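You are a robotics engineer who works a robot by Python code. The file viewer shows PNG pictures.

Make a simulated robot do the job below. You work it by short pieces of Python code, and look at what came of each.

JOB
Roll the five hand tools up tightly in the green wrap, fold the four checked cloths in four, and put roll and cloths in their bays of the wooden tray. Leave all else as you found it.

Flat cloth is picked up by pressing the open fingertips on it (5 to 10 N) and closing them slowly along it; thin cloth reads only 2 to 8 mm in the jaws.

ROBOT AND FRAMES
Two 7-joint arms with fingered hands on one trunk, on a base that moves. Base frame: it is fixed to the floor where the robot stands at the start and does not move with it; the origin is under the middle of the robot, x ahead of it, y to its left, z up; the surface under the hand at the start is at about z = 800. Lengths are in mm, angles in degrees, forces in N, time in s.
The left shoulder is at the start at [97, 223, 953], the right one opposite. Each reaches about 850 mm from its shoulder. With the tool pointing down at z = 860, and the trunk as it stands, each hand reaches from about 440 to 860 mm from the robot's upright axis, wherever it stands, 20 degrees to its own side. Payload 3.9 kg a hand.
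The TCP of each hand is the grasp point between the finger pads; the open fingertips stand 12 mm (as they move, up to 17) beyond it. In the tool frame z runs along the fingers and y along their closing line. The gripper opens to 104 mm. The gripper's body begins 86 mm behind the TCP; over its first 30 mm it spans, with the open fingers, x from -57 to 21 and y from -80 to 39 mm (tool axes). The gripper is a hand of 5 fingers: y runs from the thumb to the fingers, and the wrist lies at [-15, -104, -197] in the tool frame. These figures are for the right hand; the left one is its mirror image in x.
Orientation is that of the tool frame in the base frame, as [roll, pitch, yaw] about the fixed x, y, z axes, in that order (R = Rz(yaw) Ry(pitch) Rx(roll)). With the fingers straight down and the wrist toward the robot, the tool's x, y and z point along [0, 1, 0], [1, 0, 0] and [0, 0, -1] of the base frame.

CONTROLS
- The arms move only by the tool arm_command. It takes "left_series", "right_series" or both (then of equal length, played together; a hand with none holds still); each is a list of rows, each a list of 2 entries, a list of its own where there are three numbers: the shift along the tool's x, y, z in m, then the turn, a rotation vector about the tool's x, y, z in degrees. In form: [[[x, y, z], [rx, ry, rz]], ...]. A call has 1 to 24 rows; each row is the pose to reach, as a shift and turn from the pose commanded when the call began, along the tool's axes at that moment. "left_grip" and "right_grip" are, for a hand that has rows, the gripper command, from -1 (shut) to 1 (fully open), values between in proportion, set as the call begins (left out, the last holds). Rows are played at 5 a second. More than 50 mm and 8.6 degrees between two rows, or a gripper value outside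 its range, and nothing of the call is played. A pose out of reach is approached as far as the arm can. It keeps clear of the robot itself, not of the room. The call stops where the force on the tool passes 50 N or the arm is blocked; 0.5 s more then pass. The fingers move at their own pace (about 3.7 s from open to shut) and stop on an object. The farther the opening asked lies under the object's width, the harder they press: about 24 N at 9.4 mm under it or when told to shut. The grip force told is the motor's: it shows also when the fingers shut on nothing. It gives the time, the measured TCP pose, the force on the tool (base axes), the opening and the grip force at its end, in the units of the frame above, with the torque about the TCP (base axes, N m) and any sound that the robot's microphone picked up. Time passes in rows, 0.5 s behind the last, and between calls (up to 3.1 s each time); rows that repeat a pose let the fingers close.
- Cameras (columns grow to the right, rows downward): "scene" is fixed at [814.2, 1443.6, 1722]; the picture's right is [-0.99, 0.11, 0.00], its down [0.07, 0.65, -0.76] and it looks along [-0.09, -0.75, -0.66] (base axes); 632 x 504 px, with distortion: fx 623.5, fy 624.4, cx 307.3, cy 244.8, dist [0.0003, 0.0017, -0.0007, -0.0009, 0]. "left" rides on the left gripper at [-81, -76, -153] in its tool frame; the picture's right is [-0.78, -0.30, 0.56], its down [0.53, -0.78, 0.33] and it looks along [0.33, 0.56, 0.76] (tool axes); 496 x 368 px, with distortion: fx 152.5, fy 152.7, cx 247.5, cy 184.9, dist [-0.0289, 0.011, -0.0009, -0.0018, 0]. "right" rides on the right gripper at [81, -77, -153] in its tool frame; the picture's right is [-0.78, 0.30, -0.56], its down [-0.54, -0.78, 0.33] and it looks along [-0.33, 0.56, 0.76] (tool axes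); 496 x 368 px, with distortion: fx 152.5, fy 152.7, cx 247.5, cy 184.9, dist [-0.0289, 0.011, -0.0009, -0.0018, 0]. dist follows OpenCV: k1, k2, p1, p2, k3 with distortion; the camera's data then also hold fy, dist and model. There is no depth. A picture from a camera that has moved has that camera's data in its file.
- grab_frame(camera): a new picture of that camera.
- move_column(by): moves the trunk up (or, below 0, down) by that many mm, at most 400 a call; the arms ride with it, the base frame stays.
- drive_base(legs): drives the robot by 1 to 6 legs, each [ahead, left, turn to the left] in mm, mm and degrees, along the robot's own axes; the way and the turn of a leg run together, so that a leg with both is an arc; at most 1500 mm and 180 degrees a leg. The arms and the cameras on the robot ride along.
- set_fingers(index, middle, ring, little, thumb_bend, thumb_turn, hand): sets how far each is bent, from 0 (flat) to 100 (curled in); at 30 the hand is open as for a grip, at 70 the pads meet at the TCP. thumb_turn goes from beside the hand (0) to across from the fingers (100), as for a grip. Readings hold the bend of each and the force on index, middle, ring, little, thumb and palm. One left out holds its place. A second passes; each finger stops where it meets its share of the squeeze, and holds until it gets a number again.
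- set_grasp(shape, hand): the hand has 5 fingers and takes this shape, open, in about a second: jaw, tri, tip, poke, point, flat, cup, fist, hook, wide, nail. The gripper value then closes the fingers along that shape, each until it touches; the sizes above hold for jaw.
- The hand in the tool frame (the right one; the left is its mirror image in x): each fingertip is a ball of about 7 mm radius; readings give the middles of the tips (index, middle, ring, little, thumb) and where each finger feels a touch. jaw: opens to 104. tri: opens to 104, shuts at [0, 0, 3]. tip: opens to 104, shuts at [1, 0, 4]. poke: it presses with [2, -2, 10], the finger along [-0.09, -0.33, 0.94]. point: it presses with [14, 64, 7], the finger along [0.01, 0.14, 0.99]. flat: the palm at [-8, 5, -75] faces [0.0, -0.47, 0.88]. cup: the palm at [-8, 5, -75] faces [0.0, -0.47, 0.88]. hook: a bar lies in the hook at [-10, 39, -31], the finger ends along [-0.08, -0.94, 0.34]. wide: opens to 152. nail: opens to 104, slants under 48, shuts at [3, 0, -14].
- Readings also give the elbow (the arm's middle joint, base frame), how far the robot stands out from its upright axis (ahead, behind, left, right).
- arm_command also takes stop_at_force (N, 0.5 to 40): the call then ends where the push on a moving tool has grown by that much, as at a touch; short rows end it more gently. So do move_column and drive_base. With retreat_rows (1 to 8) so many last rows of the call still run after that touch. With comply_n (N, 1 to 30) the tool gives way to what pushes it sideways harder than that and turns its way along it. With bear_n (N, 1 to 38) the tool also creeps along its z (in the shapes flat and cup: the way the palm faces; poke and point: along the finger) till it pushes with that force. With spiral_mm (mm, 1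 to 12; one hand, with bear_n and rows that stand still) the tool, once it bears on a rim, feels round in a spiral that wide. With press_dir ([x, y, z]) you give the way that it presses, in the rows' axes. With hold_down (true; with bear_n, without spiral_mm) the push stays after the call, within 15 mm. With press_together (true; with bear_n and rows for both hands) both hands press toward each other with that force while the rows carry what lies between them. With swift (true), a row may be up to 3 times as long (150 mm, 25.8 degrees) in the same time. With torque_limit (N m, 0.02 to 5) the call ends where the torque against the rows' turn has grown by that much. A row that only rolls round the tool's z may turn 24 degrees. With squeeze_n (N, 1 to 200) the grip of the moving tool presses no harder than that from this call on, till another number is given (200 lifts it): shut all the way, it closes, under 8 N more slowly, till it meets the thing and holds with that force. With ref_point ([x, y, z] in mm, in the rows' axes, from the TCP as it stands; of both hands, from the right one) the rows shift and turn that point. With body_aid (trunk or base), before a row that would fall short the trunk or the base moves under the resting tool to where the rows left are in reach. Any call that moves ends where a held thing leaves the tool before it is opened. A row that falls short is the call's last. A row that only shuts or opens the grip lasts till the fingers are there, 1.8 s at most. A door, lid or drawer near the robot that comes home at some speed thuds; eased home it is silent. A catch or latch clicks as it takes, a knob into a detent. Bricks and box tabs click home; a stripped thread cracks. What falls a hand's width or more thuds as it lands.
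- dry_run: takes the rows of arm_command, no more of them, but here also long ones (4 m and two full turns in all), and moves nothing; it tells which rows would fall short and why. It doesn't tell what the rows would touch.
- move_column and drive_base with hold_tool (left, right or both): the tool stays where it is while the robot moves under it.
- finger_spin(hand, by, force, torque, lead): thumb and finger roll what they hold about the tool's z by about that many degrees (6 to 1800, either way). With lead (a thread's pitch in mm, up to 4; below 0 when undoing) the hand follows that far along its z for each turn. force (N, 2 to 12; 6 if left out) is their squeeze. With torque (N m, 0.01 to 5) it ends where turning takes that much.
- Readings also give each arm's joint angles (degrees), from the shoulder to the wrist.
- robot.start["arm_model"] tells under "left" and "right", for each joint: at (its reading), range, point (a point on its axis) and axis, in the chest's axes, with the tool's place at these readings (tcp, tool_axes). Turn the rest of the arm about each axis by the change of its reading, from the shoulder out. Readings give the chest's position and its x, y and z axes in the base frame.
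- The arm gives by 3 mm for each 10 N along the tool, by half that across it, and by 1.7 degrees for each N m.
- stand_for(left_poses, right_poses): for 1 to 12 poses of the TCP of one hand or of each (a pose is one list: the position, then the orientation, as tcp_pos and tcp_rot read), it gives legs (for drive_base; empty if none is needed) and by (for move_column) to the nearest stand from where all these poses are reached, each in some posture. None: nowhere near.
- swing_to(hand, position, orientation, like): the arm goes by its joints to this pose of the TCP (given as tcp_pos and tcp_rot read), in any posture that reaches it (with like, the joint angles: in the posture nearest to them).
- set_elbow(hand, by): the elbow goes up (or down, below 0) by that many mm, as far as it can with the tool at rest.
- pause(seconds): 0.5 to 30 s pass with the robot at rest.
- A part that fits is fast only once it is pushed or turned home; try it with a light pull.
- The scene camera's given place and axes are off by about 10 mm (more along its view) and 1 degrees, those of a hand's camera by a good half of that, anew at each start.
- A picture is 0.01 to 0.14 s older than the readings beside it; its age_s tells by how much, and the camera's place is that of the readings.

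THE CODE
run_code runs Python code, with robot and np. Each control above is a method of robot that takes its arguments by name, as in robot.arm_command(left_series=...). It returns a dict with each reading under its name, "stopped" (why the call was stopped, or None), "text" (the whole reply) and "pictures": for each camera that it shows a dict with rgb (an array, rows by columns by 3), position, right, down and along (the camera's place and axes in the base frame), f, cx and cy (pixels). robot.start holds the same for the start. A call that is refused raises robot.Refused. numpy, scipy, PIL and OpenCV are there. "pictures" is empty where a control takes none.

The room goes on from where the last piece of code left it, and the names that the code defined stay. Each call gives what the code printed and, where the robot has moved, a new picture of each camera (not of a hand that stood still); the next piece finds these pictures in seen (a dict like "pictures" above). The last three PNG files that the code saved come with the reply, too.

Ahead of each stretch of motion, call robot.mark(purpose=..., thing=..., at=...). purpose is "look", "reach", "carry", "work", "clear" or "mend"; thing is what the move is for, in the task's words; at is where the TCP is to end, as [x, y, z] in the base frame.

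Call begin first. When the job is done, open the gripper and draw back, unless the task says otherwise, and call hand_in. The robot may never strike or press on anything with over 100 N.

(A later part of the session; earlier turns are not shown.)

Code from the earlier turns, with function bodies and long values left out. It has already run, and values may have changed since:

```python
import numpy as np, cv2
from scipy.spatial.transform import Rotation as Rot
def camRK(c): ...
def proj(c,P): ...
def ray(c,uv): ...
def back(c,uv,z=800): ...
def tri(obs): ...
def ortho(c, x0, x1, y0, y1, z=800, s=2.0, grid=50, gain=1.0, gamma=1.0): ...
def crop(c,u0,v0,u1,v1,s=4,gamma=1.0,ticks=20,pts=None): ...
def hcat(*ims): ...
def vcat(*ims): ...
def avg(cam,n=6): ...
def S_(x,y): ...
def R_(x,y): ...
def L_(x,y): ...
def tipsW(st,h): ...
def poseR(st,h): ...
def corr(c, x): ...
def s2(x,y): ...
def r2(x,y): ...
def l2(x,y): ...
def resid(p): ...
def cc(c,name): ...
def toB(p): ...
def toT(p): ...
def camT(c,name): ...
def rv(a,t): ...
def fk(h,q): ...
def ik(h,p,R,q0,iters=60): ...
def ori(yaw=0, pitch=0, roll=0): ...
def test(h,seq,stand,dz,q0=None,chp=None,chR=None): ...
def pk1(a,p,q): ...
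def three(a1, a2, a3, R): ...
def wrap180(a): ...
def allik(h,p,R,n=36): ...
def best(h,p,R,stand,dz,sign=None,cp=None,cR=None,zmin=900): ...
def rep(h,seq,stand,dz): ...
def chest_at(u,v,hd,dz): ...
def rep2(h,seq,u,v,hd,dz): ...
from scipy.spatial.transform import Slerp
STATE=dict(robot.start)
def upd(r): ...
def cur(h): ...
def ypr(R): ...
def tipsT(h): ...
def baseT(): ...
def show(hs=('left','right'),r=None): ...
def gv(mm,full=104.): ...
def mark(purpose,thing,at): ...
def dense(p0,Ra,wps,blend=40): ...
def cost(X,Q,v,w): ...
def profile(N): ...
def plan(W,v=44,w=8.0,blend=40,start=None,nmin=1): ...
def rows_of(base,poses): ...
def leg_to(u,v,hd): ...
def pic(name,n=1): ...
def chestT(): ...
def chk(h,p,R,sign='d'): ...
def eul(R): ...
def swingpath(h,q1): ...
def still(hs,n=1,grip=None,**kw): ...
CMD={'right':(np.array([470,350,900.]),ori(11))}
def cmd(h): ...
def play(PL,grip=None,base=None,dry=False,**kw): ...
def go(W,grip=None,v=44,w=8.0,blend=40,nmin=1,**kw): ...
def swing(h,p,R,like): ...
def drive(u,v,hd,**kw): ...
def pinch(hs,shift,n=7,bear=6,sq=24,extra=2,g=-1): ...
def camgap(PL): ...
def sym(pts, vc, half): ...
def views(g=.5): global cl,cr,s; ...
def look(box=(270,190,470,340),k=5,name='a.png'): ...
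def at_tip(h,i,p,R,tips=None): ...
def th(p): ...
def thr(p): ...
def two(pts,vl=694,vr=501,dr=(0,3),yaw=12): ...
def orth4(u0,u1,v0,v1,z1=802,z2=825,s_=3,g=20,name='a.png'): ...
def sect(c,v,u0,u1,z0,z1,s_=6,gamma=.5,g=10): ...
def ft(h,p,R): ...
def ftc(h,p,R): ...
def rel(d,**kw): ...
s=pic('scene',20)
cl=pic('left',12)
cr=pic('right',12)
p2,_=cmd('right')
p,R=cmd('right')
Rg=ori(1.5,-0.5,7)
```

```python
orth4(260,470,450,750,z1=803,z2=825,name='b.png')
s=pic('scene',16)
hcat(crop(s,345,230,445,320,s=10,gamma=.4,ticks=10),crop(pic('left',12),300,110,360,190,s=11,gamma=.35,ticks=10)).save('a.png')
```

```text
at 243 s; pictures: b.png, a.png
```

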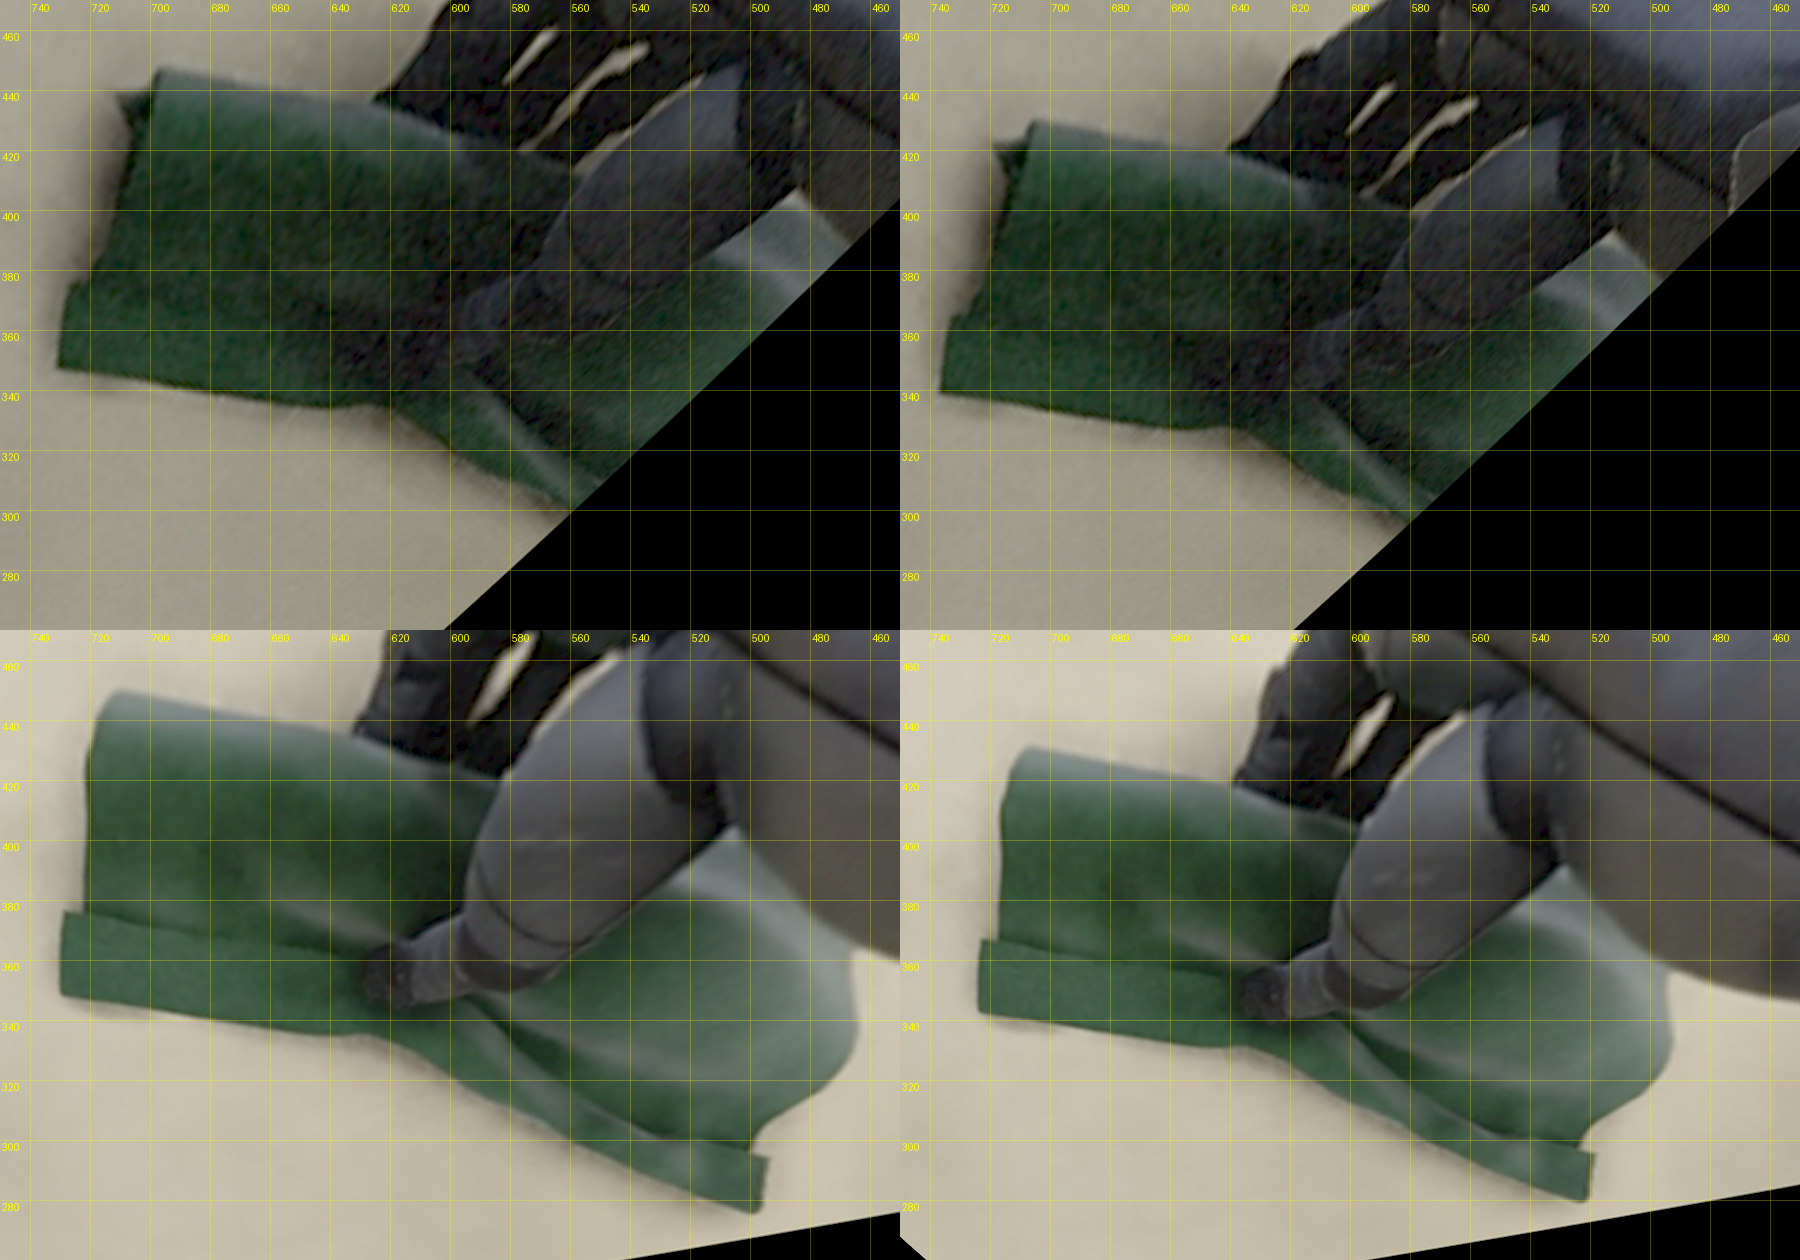

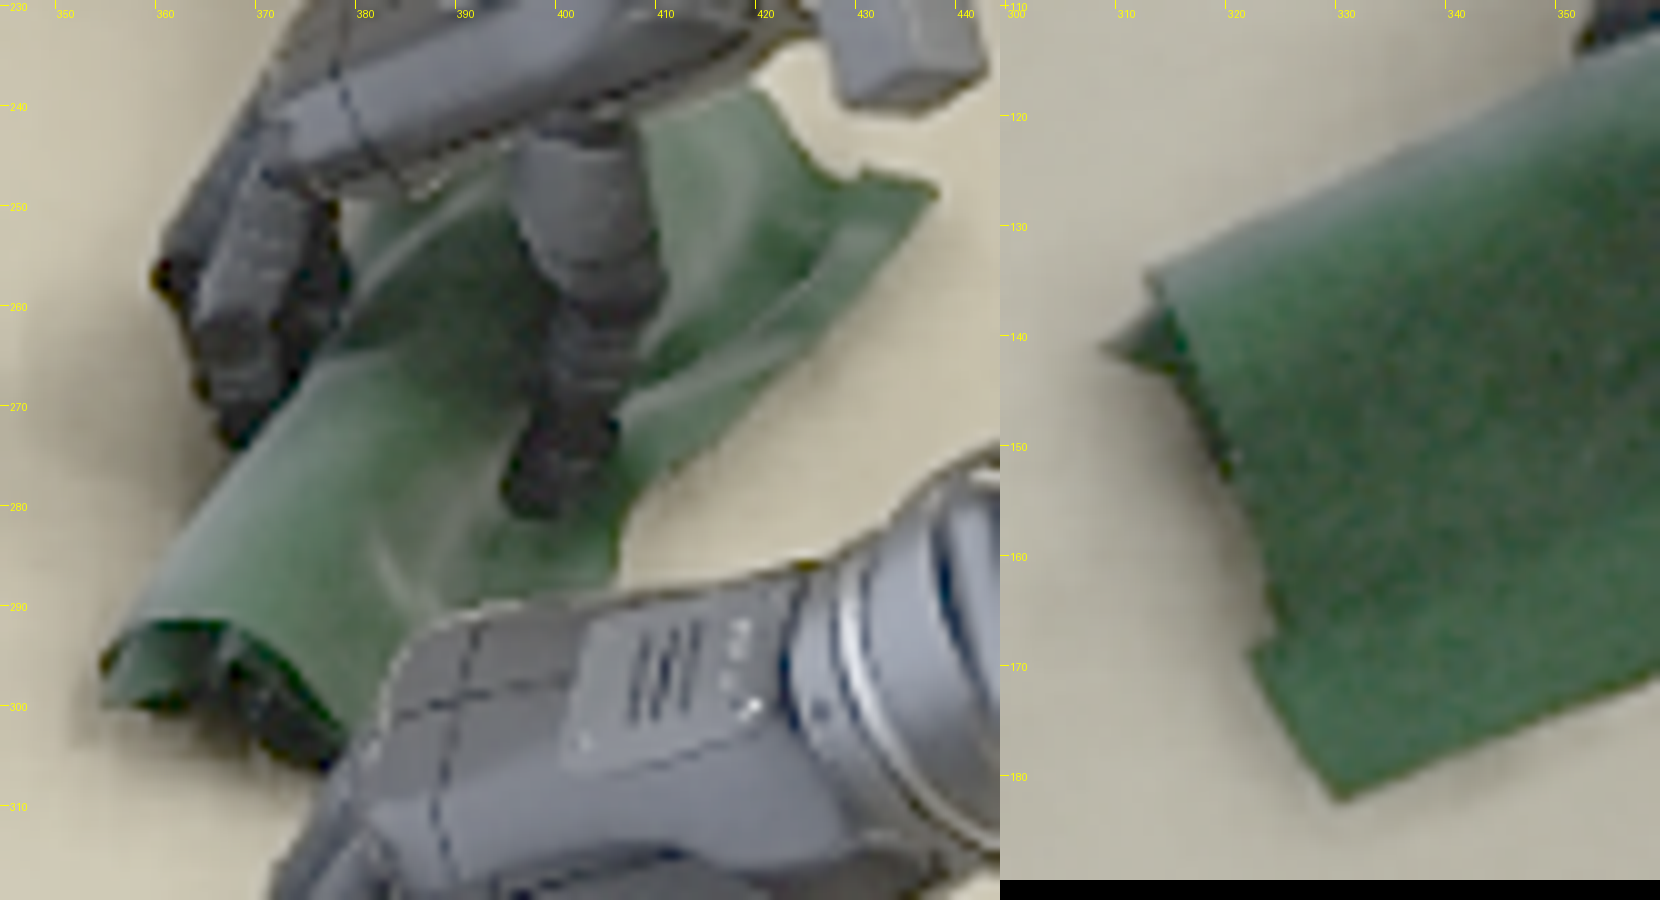

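```python
still(['right'],4,grip={'right':gv(26)},squeeze_n=7); CMD.clear()
print(tipsT('right'))
views()
vcat(hcat(crop(cr,100,100,400,368,s=3,gamma=.5,ticks=0),crop(cl,246,30,496,260,s=3,gamma=.45,ticks=0)),hcat(crop(s,320,200,470,330,s=6,gamma=.5,ticks=0))).save('a.png')
```

```text
right T [381.4 624.3 813.3] ypr [ 1.7 -0.1  6.9] F [ 0.6 -0.   4.8] gap 36.8 gf 7.2 ff [0.0, 2.9, 0.0, 0.0, 0.0, 0.0] q [  99.   16. -114.  109.   45.  -67.  109.]
[[405.8 632.  810.1]
 [406.2 614.8 808.2]
 [405.2 597.9 809.6]
 [403.5 580.4 821. ]
 [352.6 624.  810.4]]
at 244 s; pictures: scene, a.png
```

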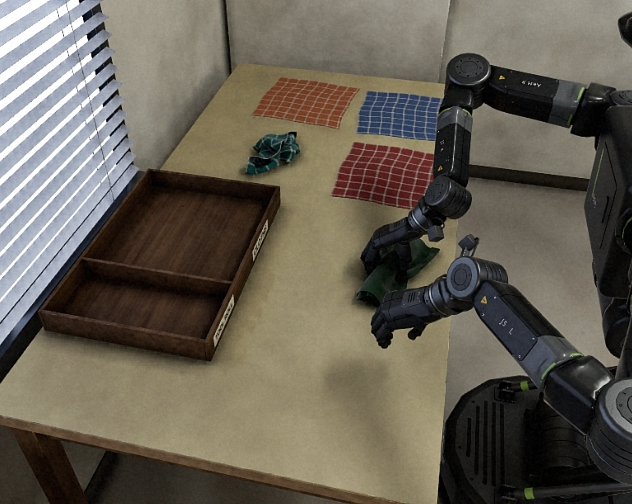

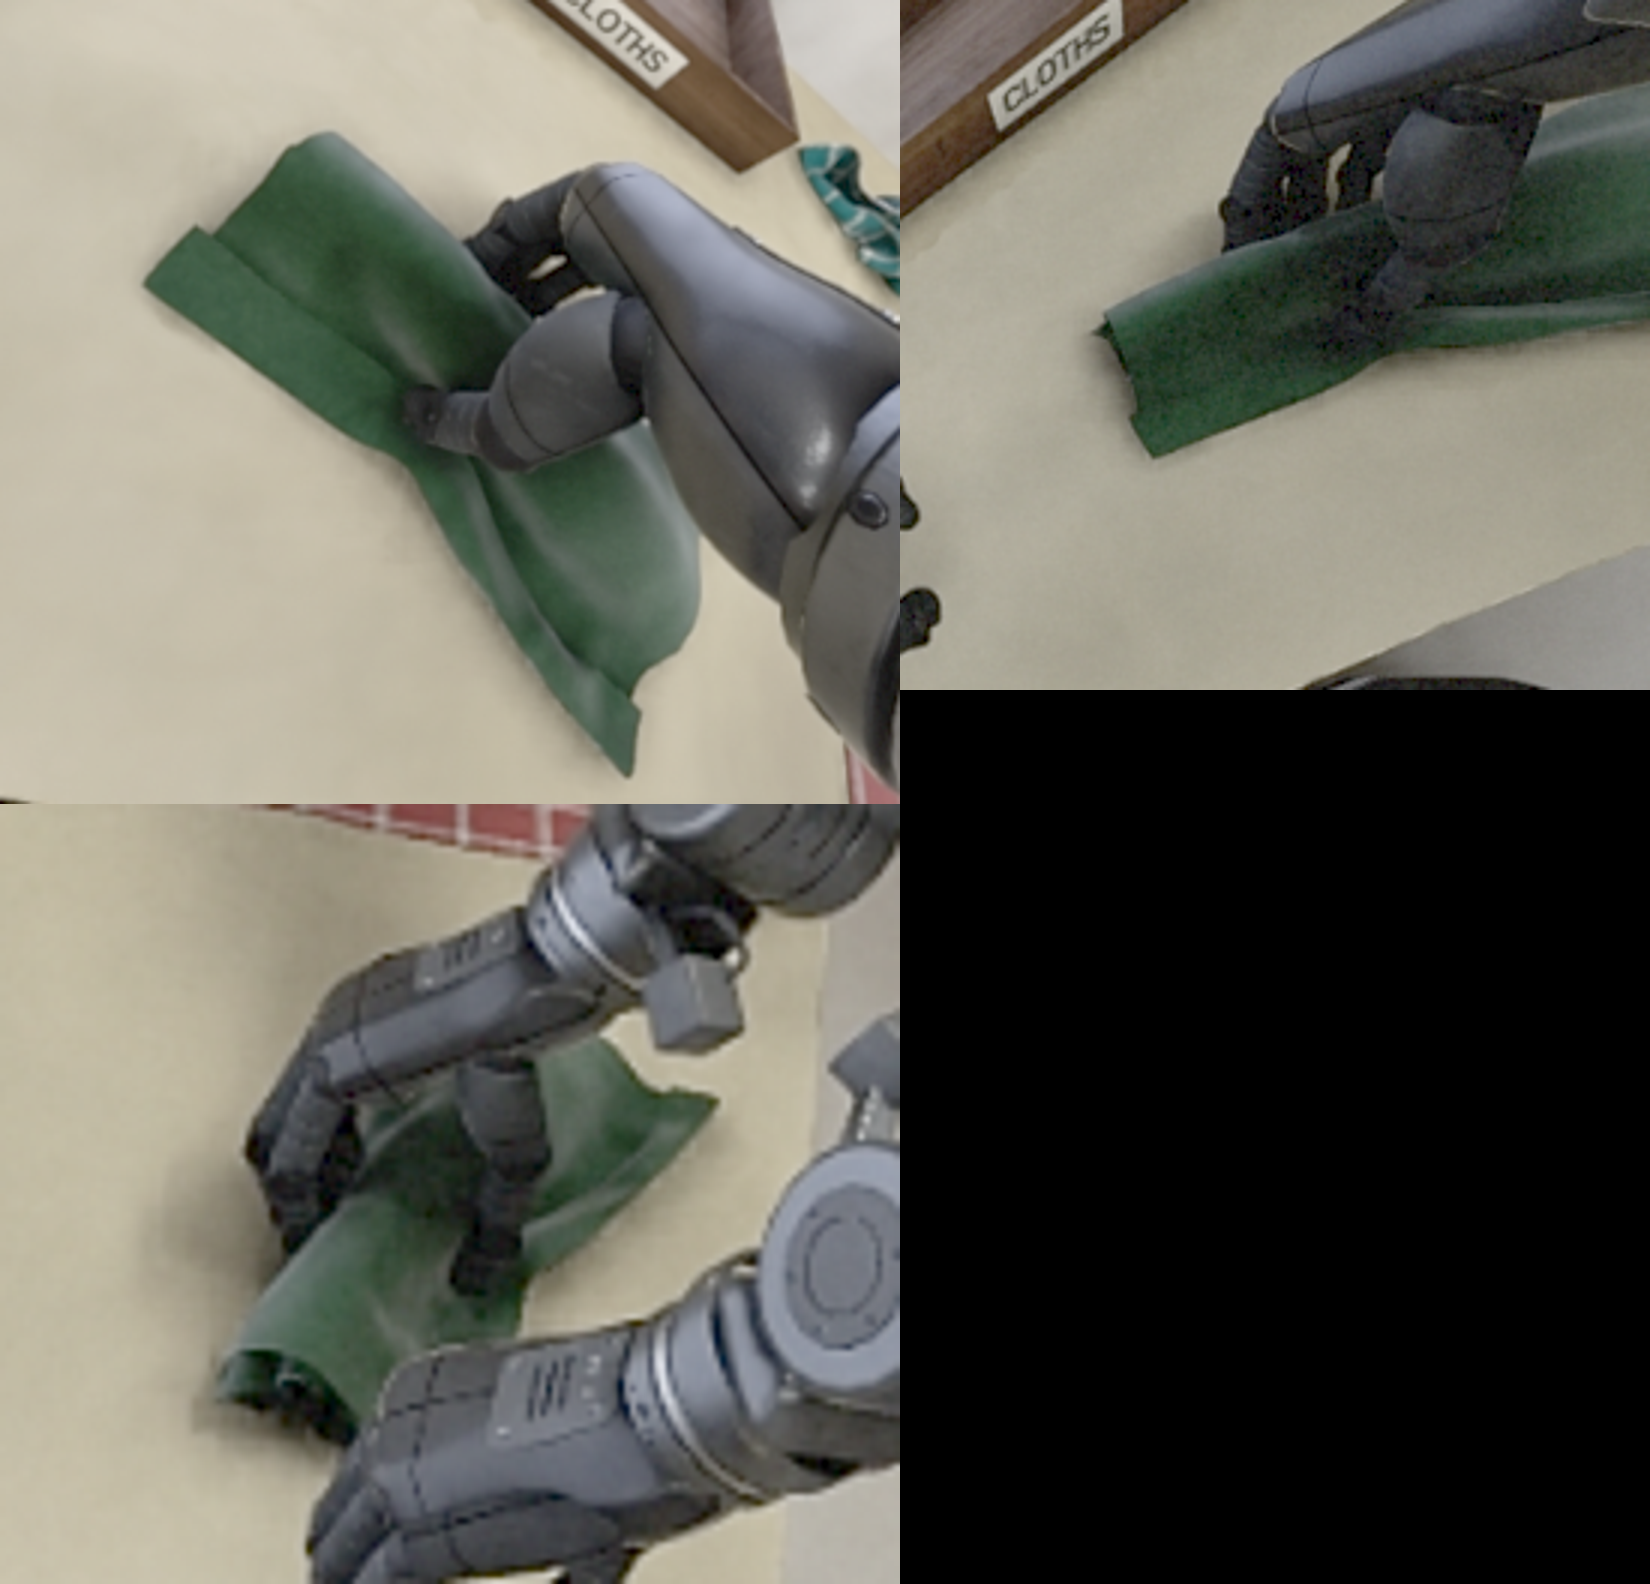

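```python
mark('work','green wrap',(400,622,852))
p,R=cur('right')
r=go({'right':[(p+[3,0,20],ori(4,0,7)),((400,622,854),ori(12,0,7))]},v=9,w=3,blend=15)
views()
vcat(hcat(crop(cr,100,100,400,368,s=3,gamma=.5,ticks=0),crop(cl,246,10,496,260,s=3,gamma=.45,ticks=0)),hcat(crop(s,320,190,470,320,s=6,gamma=.5,ticks=0))).save('a.png')
```

```text
right T [399.8 622.1 851.5] ypr [11.6  0.   7. ] F [ 0.  -0.1 -1.6] gap 31.1 gf 6.6 ff [0.0, 0.3, 0.0, 0.0, 0.0, 0.1] q [ 104.   20. -112.  107.   52.  -58.   95.]
at 247 s; pictures: scene, right, a.png
```

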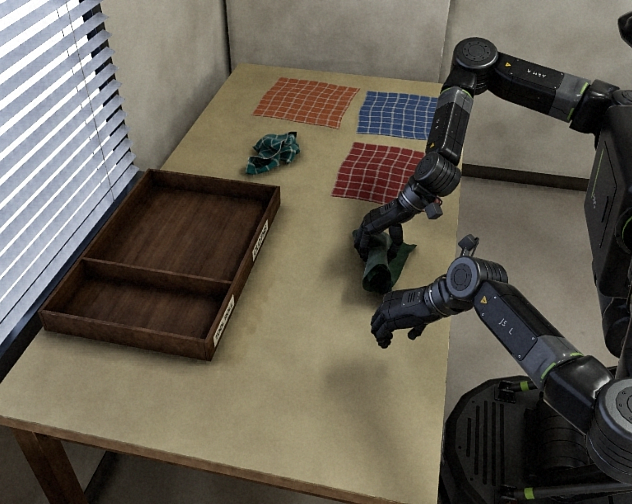

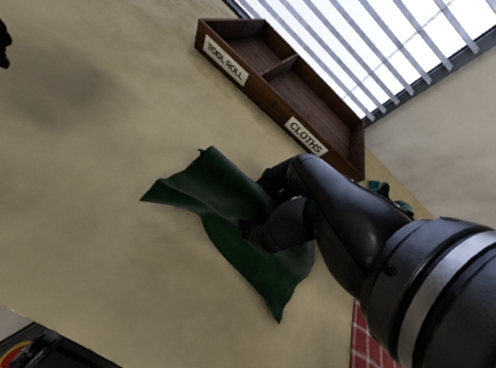

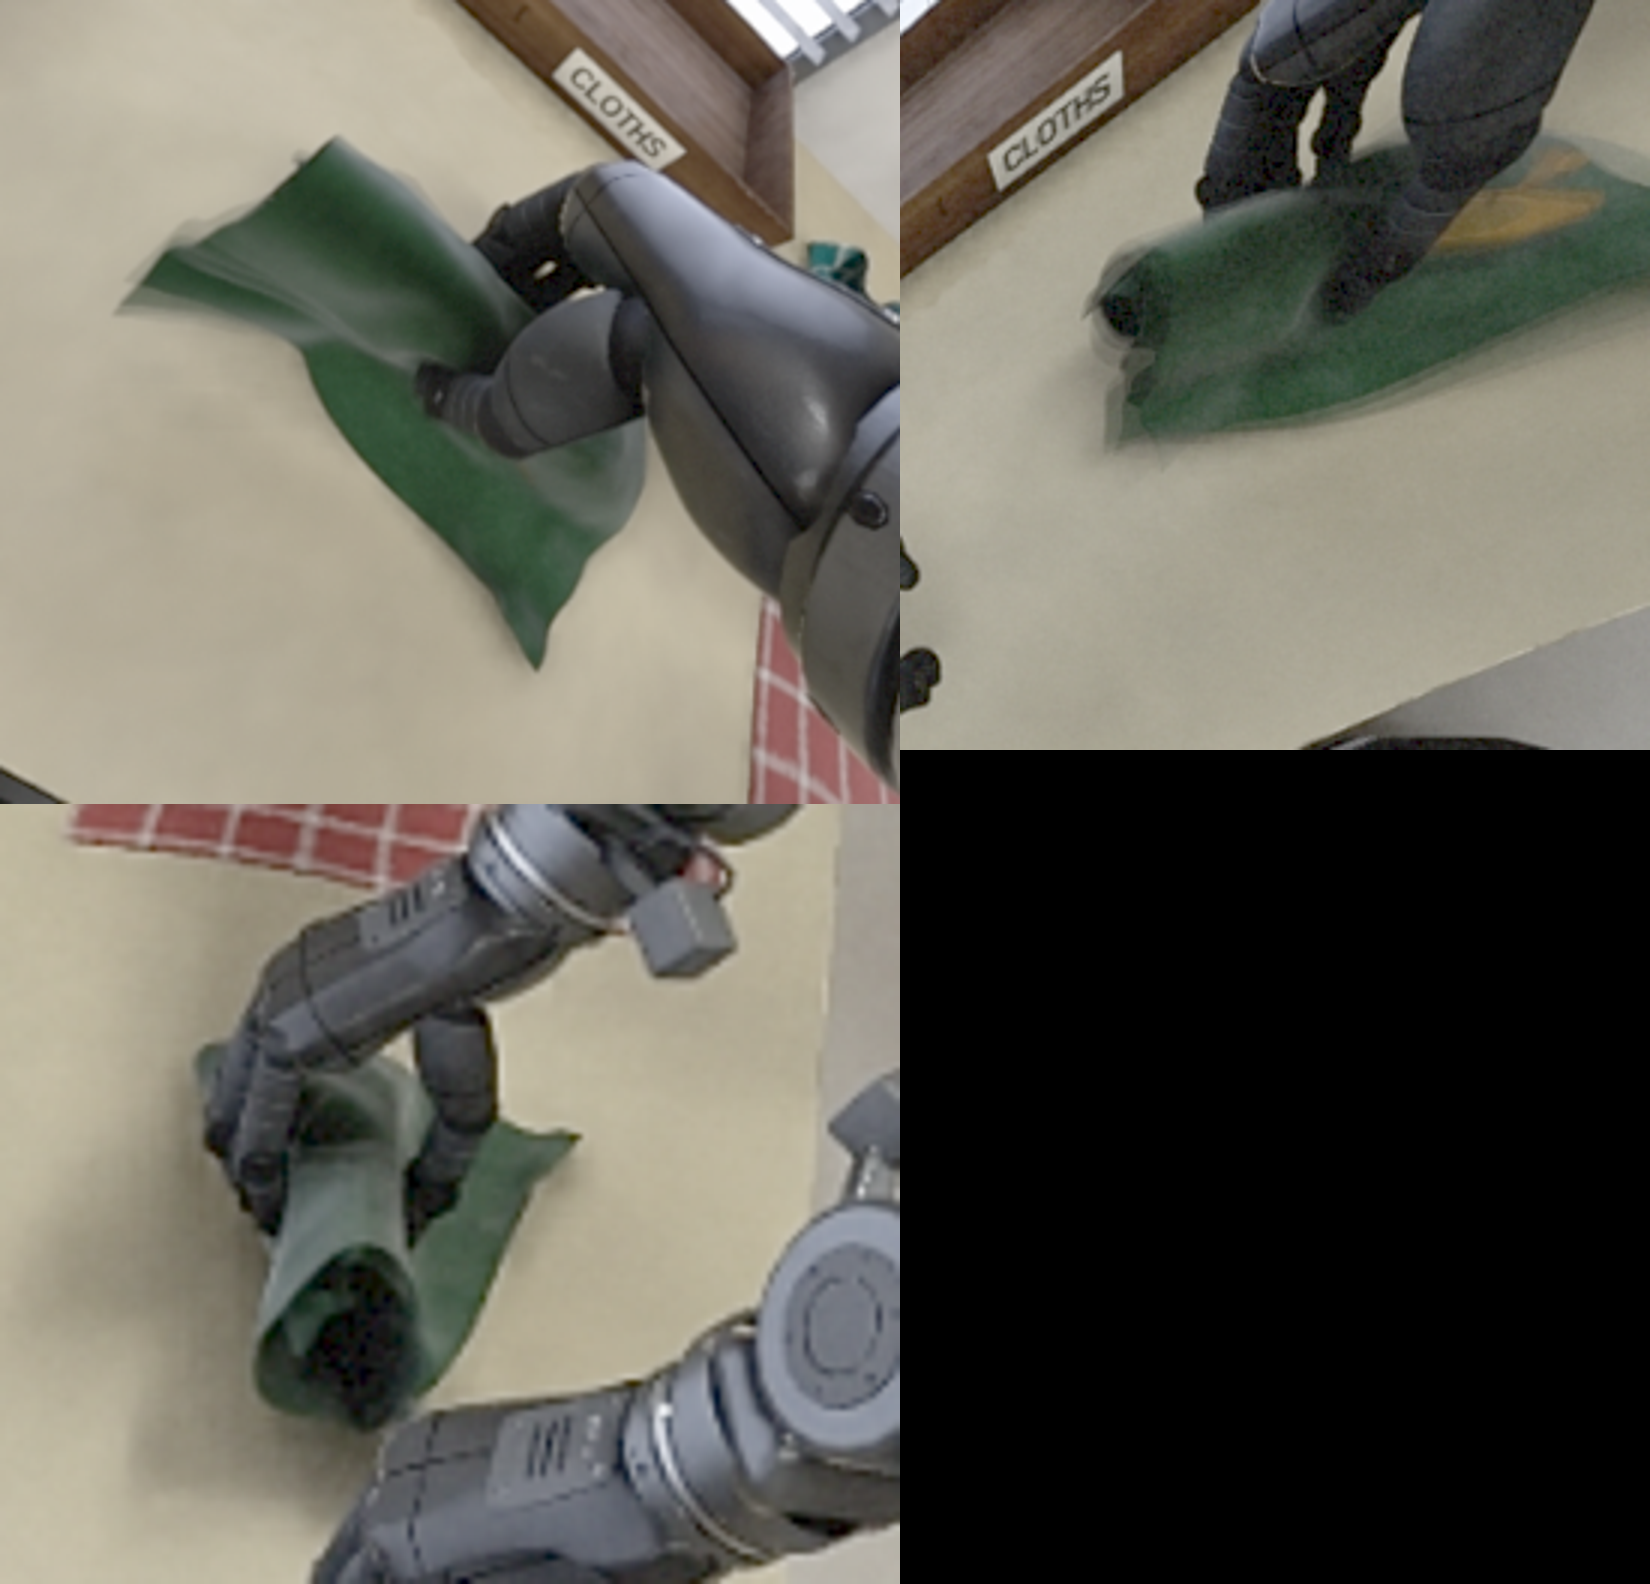

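```python
views()
vcat(hcat(crop(cr,120,120,360,340,s=4,gamma=.5,ticks=0),crop(cl,296,30,496,180,s=4.5,gamma=.45,ticks=0)),hcat(crop(s,340,215,430,305,s=9,gamma=.45,ticks=0))).save('a.png')
r=robot.grab_frame(camera='left'); print(r['text'][:400])
```

```text
taken
at 249 s; pictures: a.png
```

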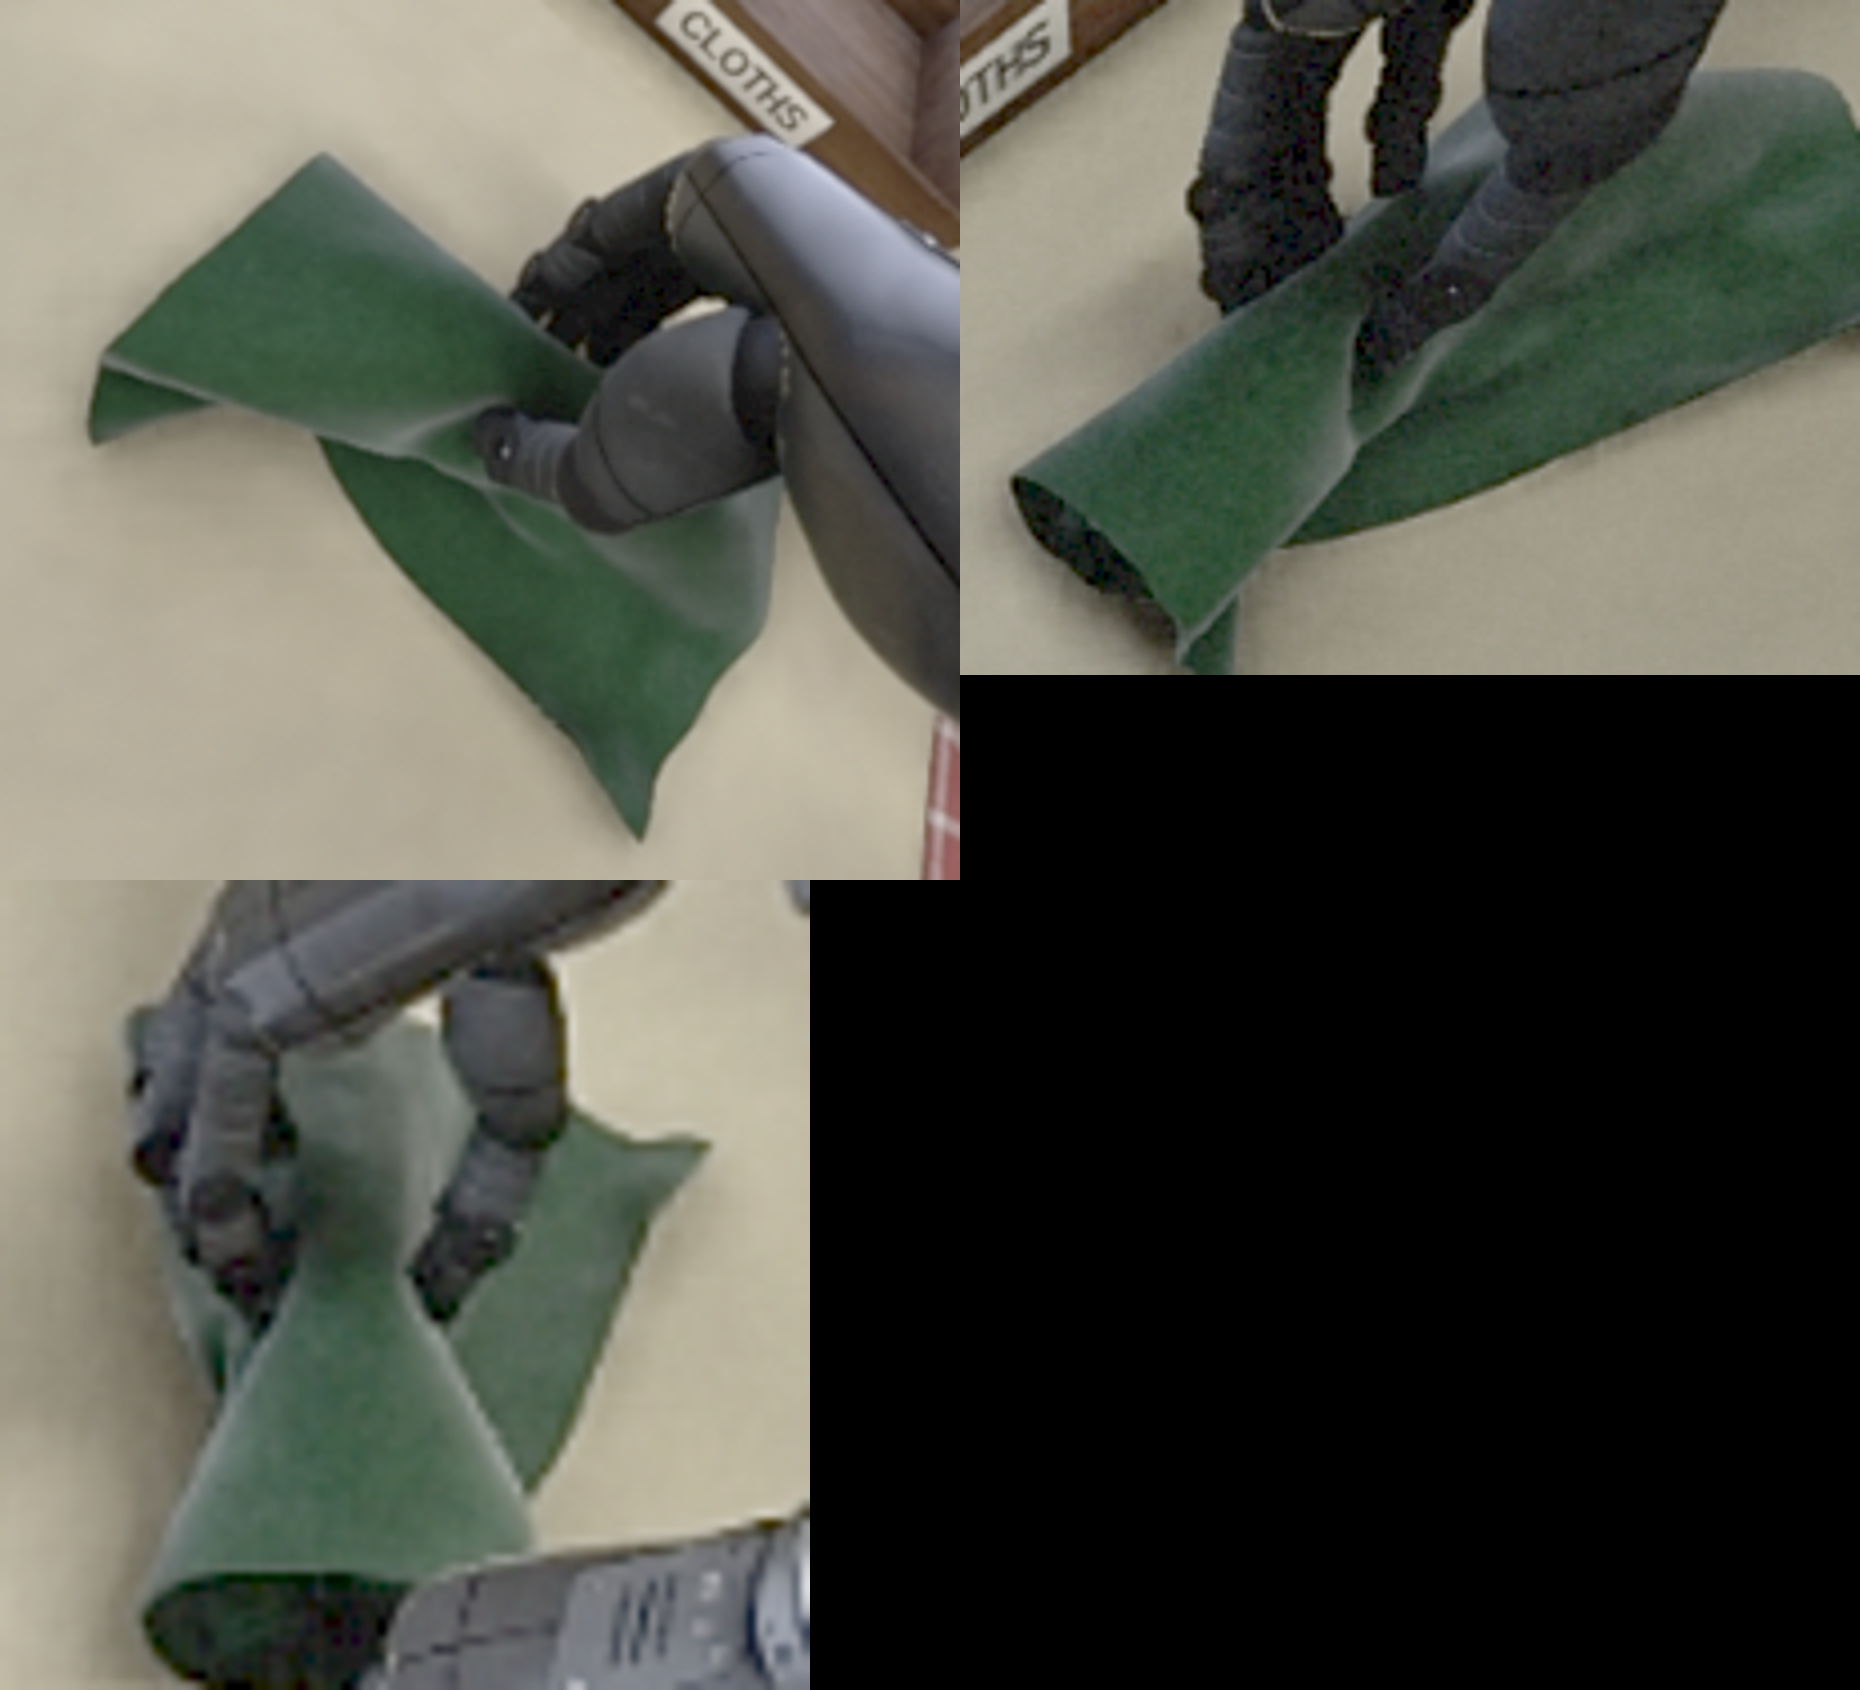

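```python
r=upd(robot.pause(seconds=0.5)); show(['right','left'],r); print([l for l in r['text'].split('\n') if 'sound' in l or 'heard' in l]); print(STATE['right_torque'])
views()
orth4(280,500,430,770,z1=803,z2=830,s_=2.7,name='b.png')
hcat(crop(s,325,205,445,335,s=7,gamma=.45,ticks=10),crop(cl,280,20,496,220,s=4.5,gamma=.4,ticks=20)).save('a.png')
```

```text
right T [399.7 622.2 851.9] ypr [11.6  0.   7. ] F [-0.2 -0.2 -0.2] gap 23.8 gf 0.2 ff [0.1, 0.0, 0.0, 0.1, 0.0, 0.1] q [ 104.   20. -112.  107.   52.  -58.   95.]
left T [329.3 851.  888.3] ypr [-3.1  0.  -7.8] F [-0.1 -0.   0.1] gap 23.4 gf 0.1 ff [0.1, 0.1, 0.0, 0.0, 0.0, 0.1] q [ 88.  77. -88. 133.  56. -61.  64.]
[]
[0.02, -0.05, -0.02]
at 249 s; pictures: scene, b.png, a.png
```

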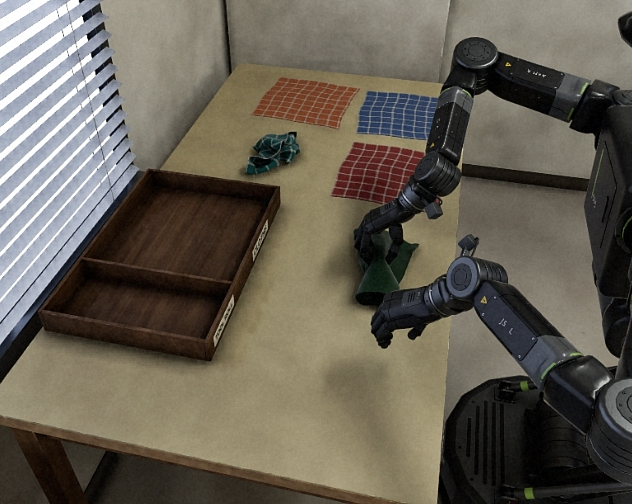

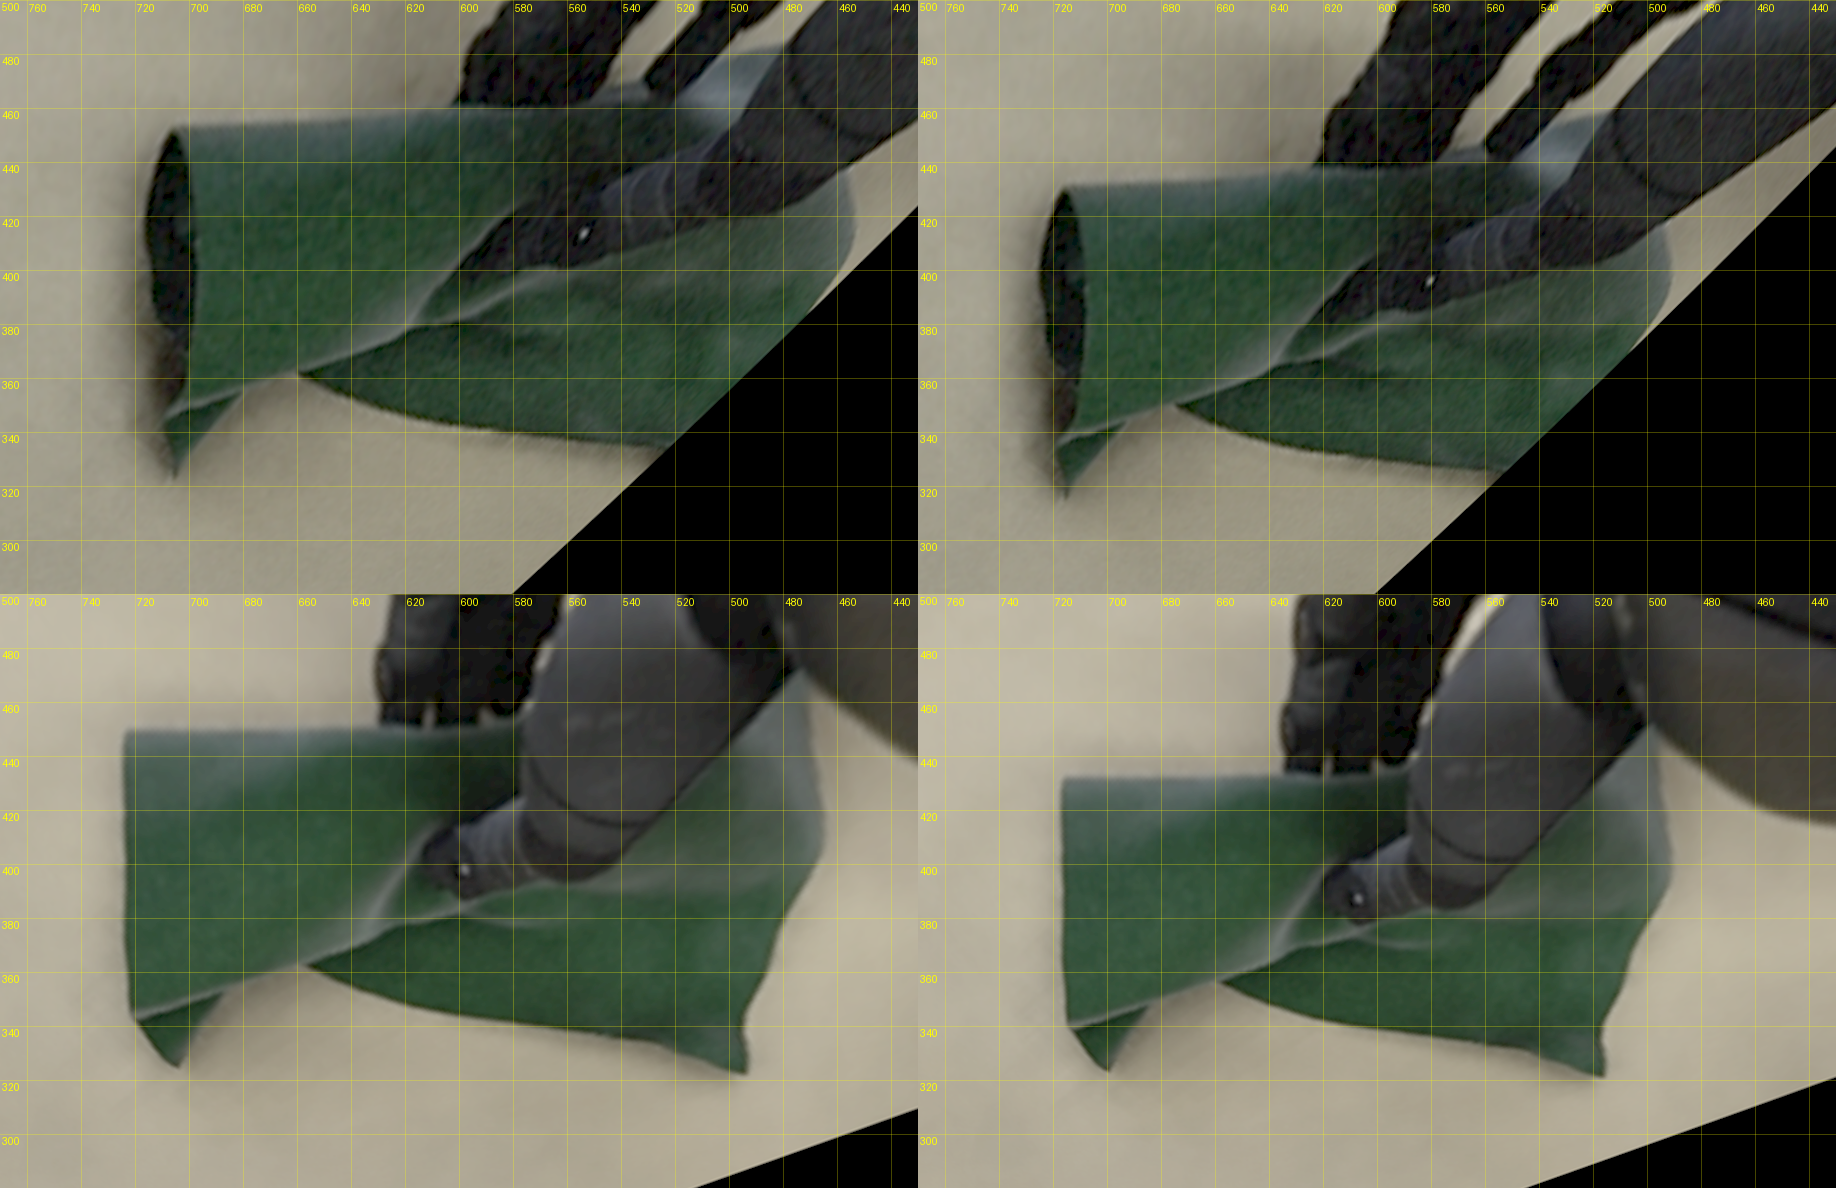

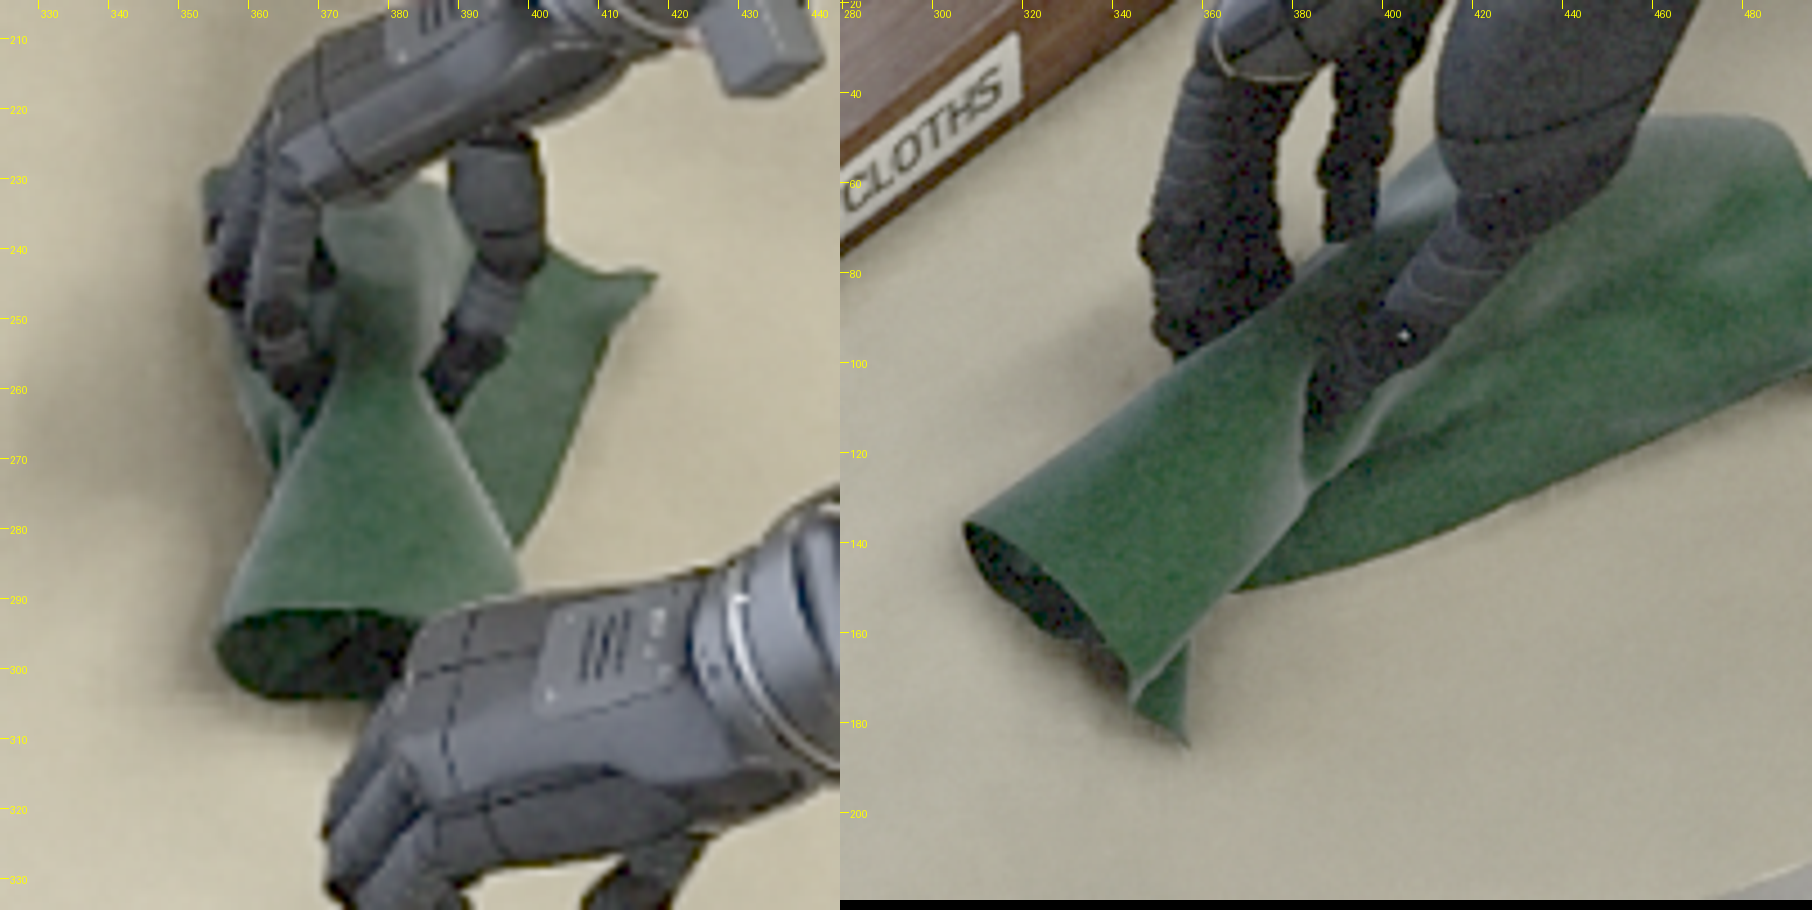

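```python
s=pic('scene',40); cl=pic('left',40)
def enh(c,u0,v0,u1,v1,k,hi=30):
    import cv2
    from PIL import Image
    a=np.asarray(c['rgb'],np.float32)[v0:v1,u0:u1]
    a=cv2.resize(a,None,fx=k,fy=k,interpolation=cv2.INTER_CUBIC)
    return Image.fromarray((255*np.clip(a/hi,0,1)**.7).astype(np.uint8))
hcat(enh(s,350,282,395,310,20,35),enh(cl,300,128,360,190,12,22)).save('a.png')
```

```text
at 249 s; pictures: a.png
```

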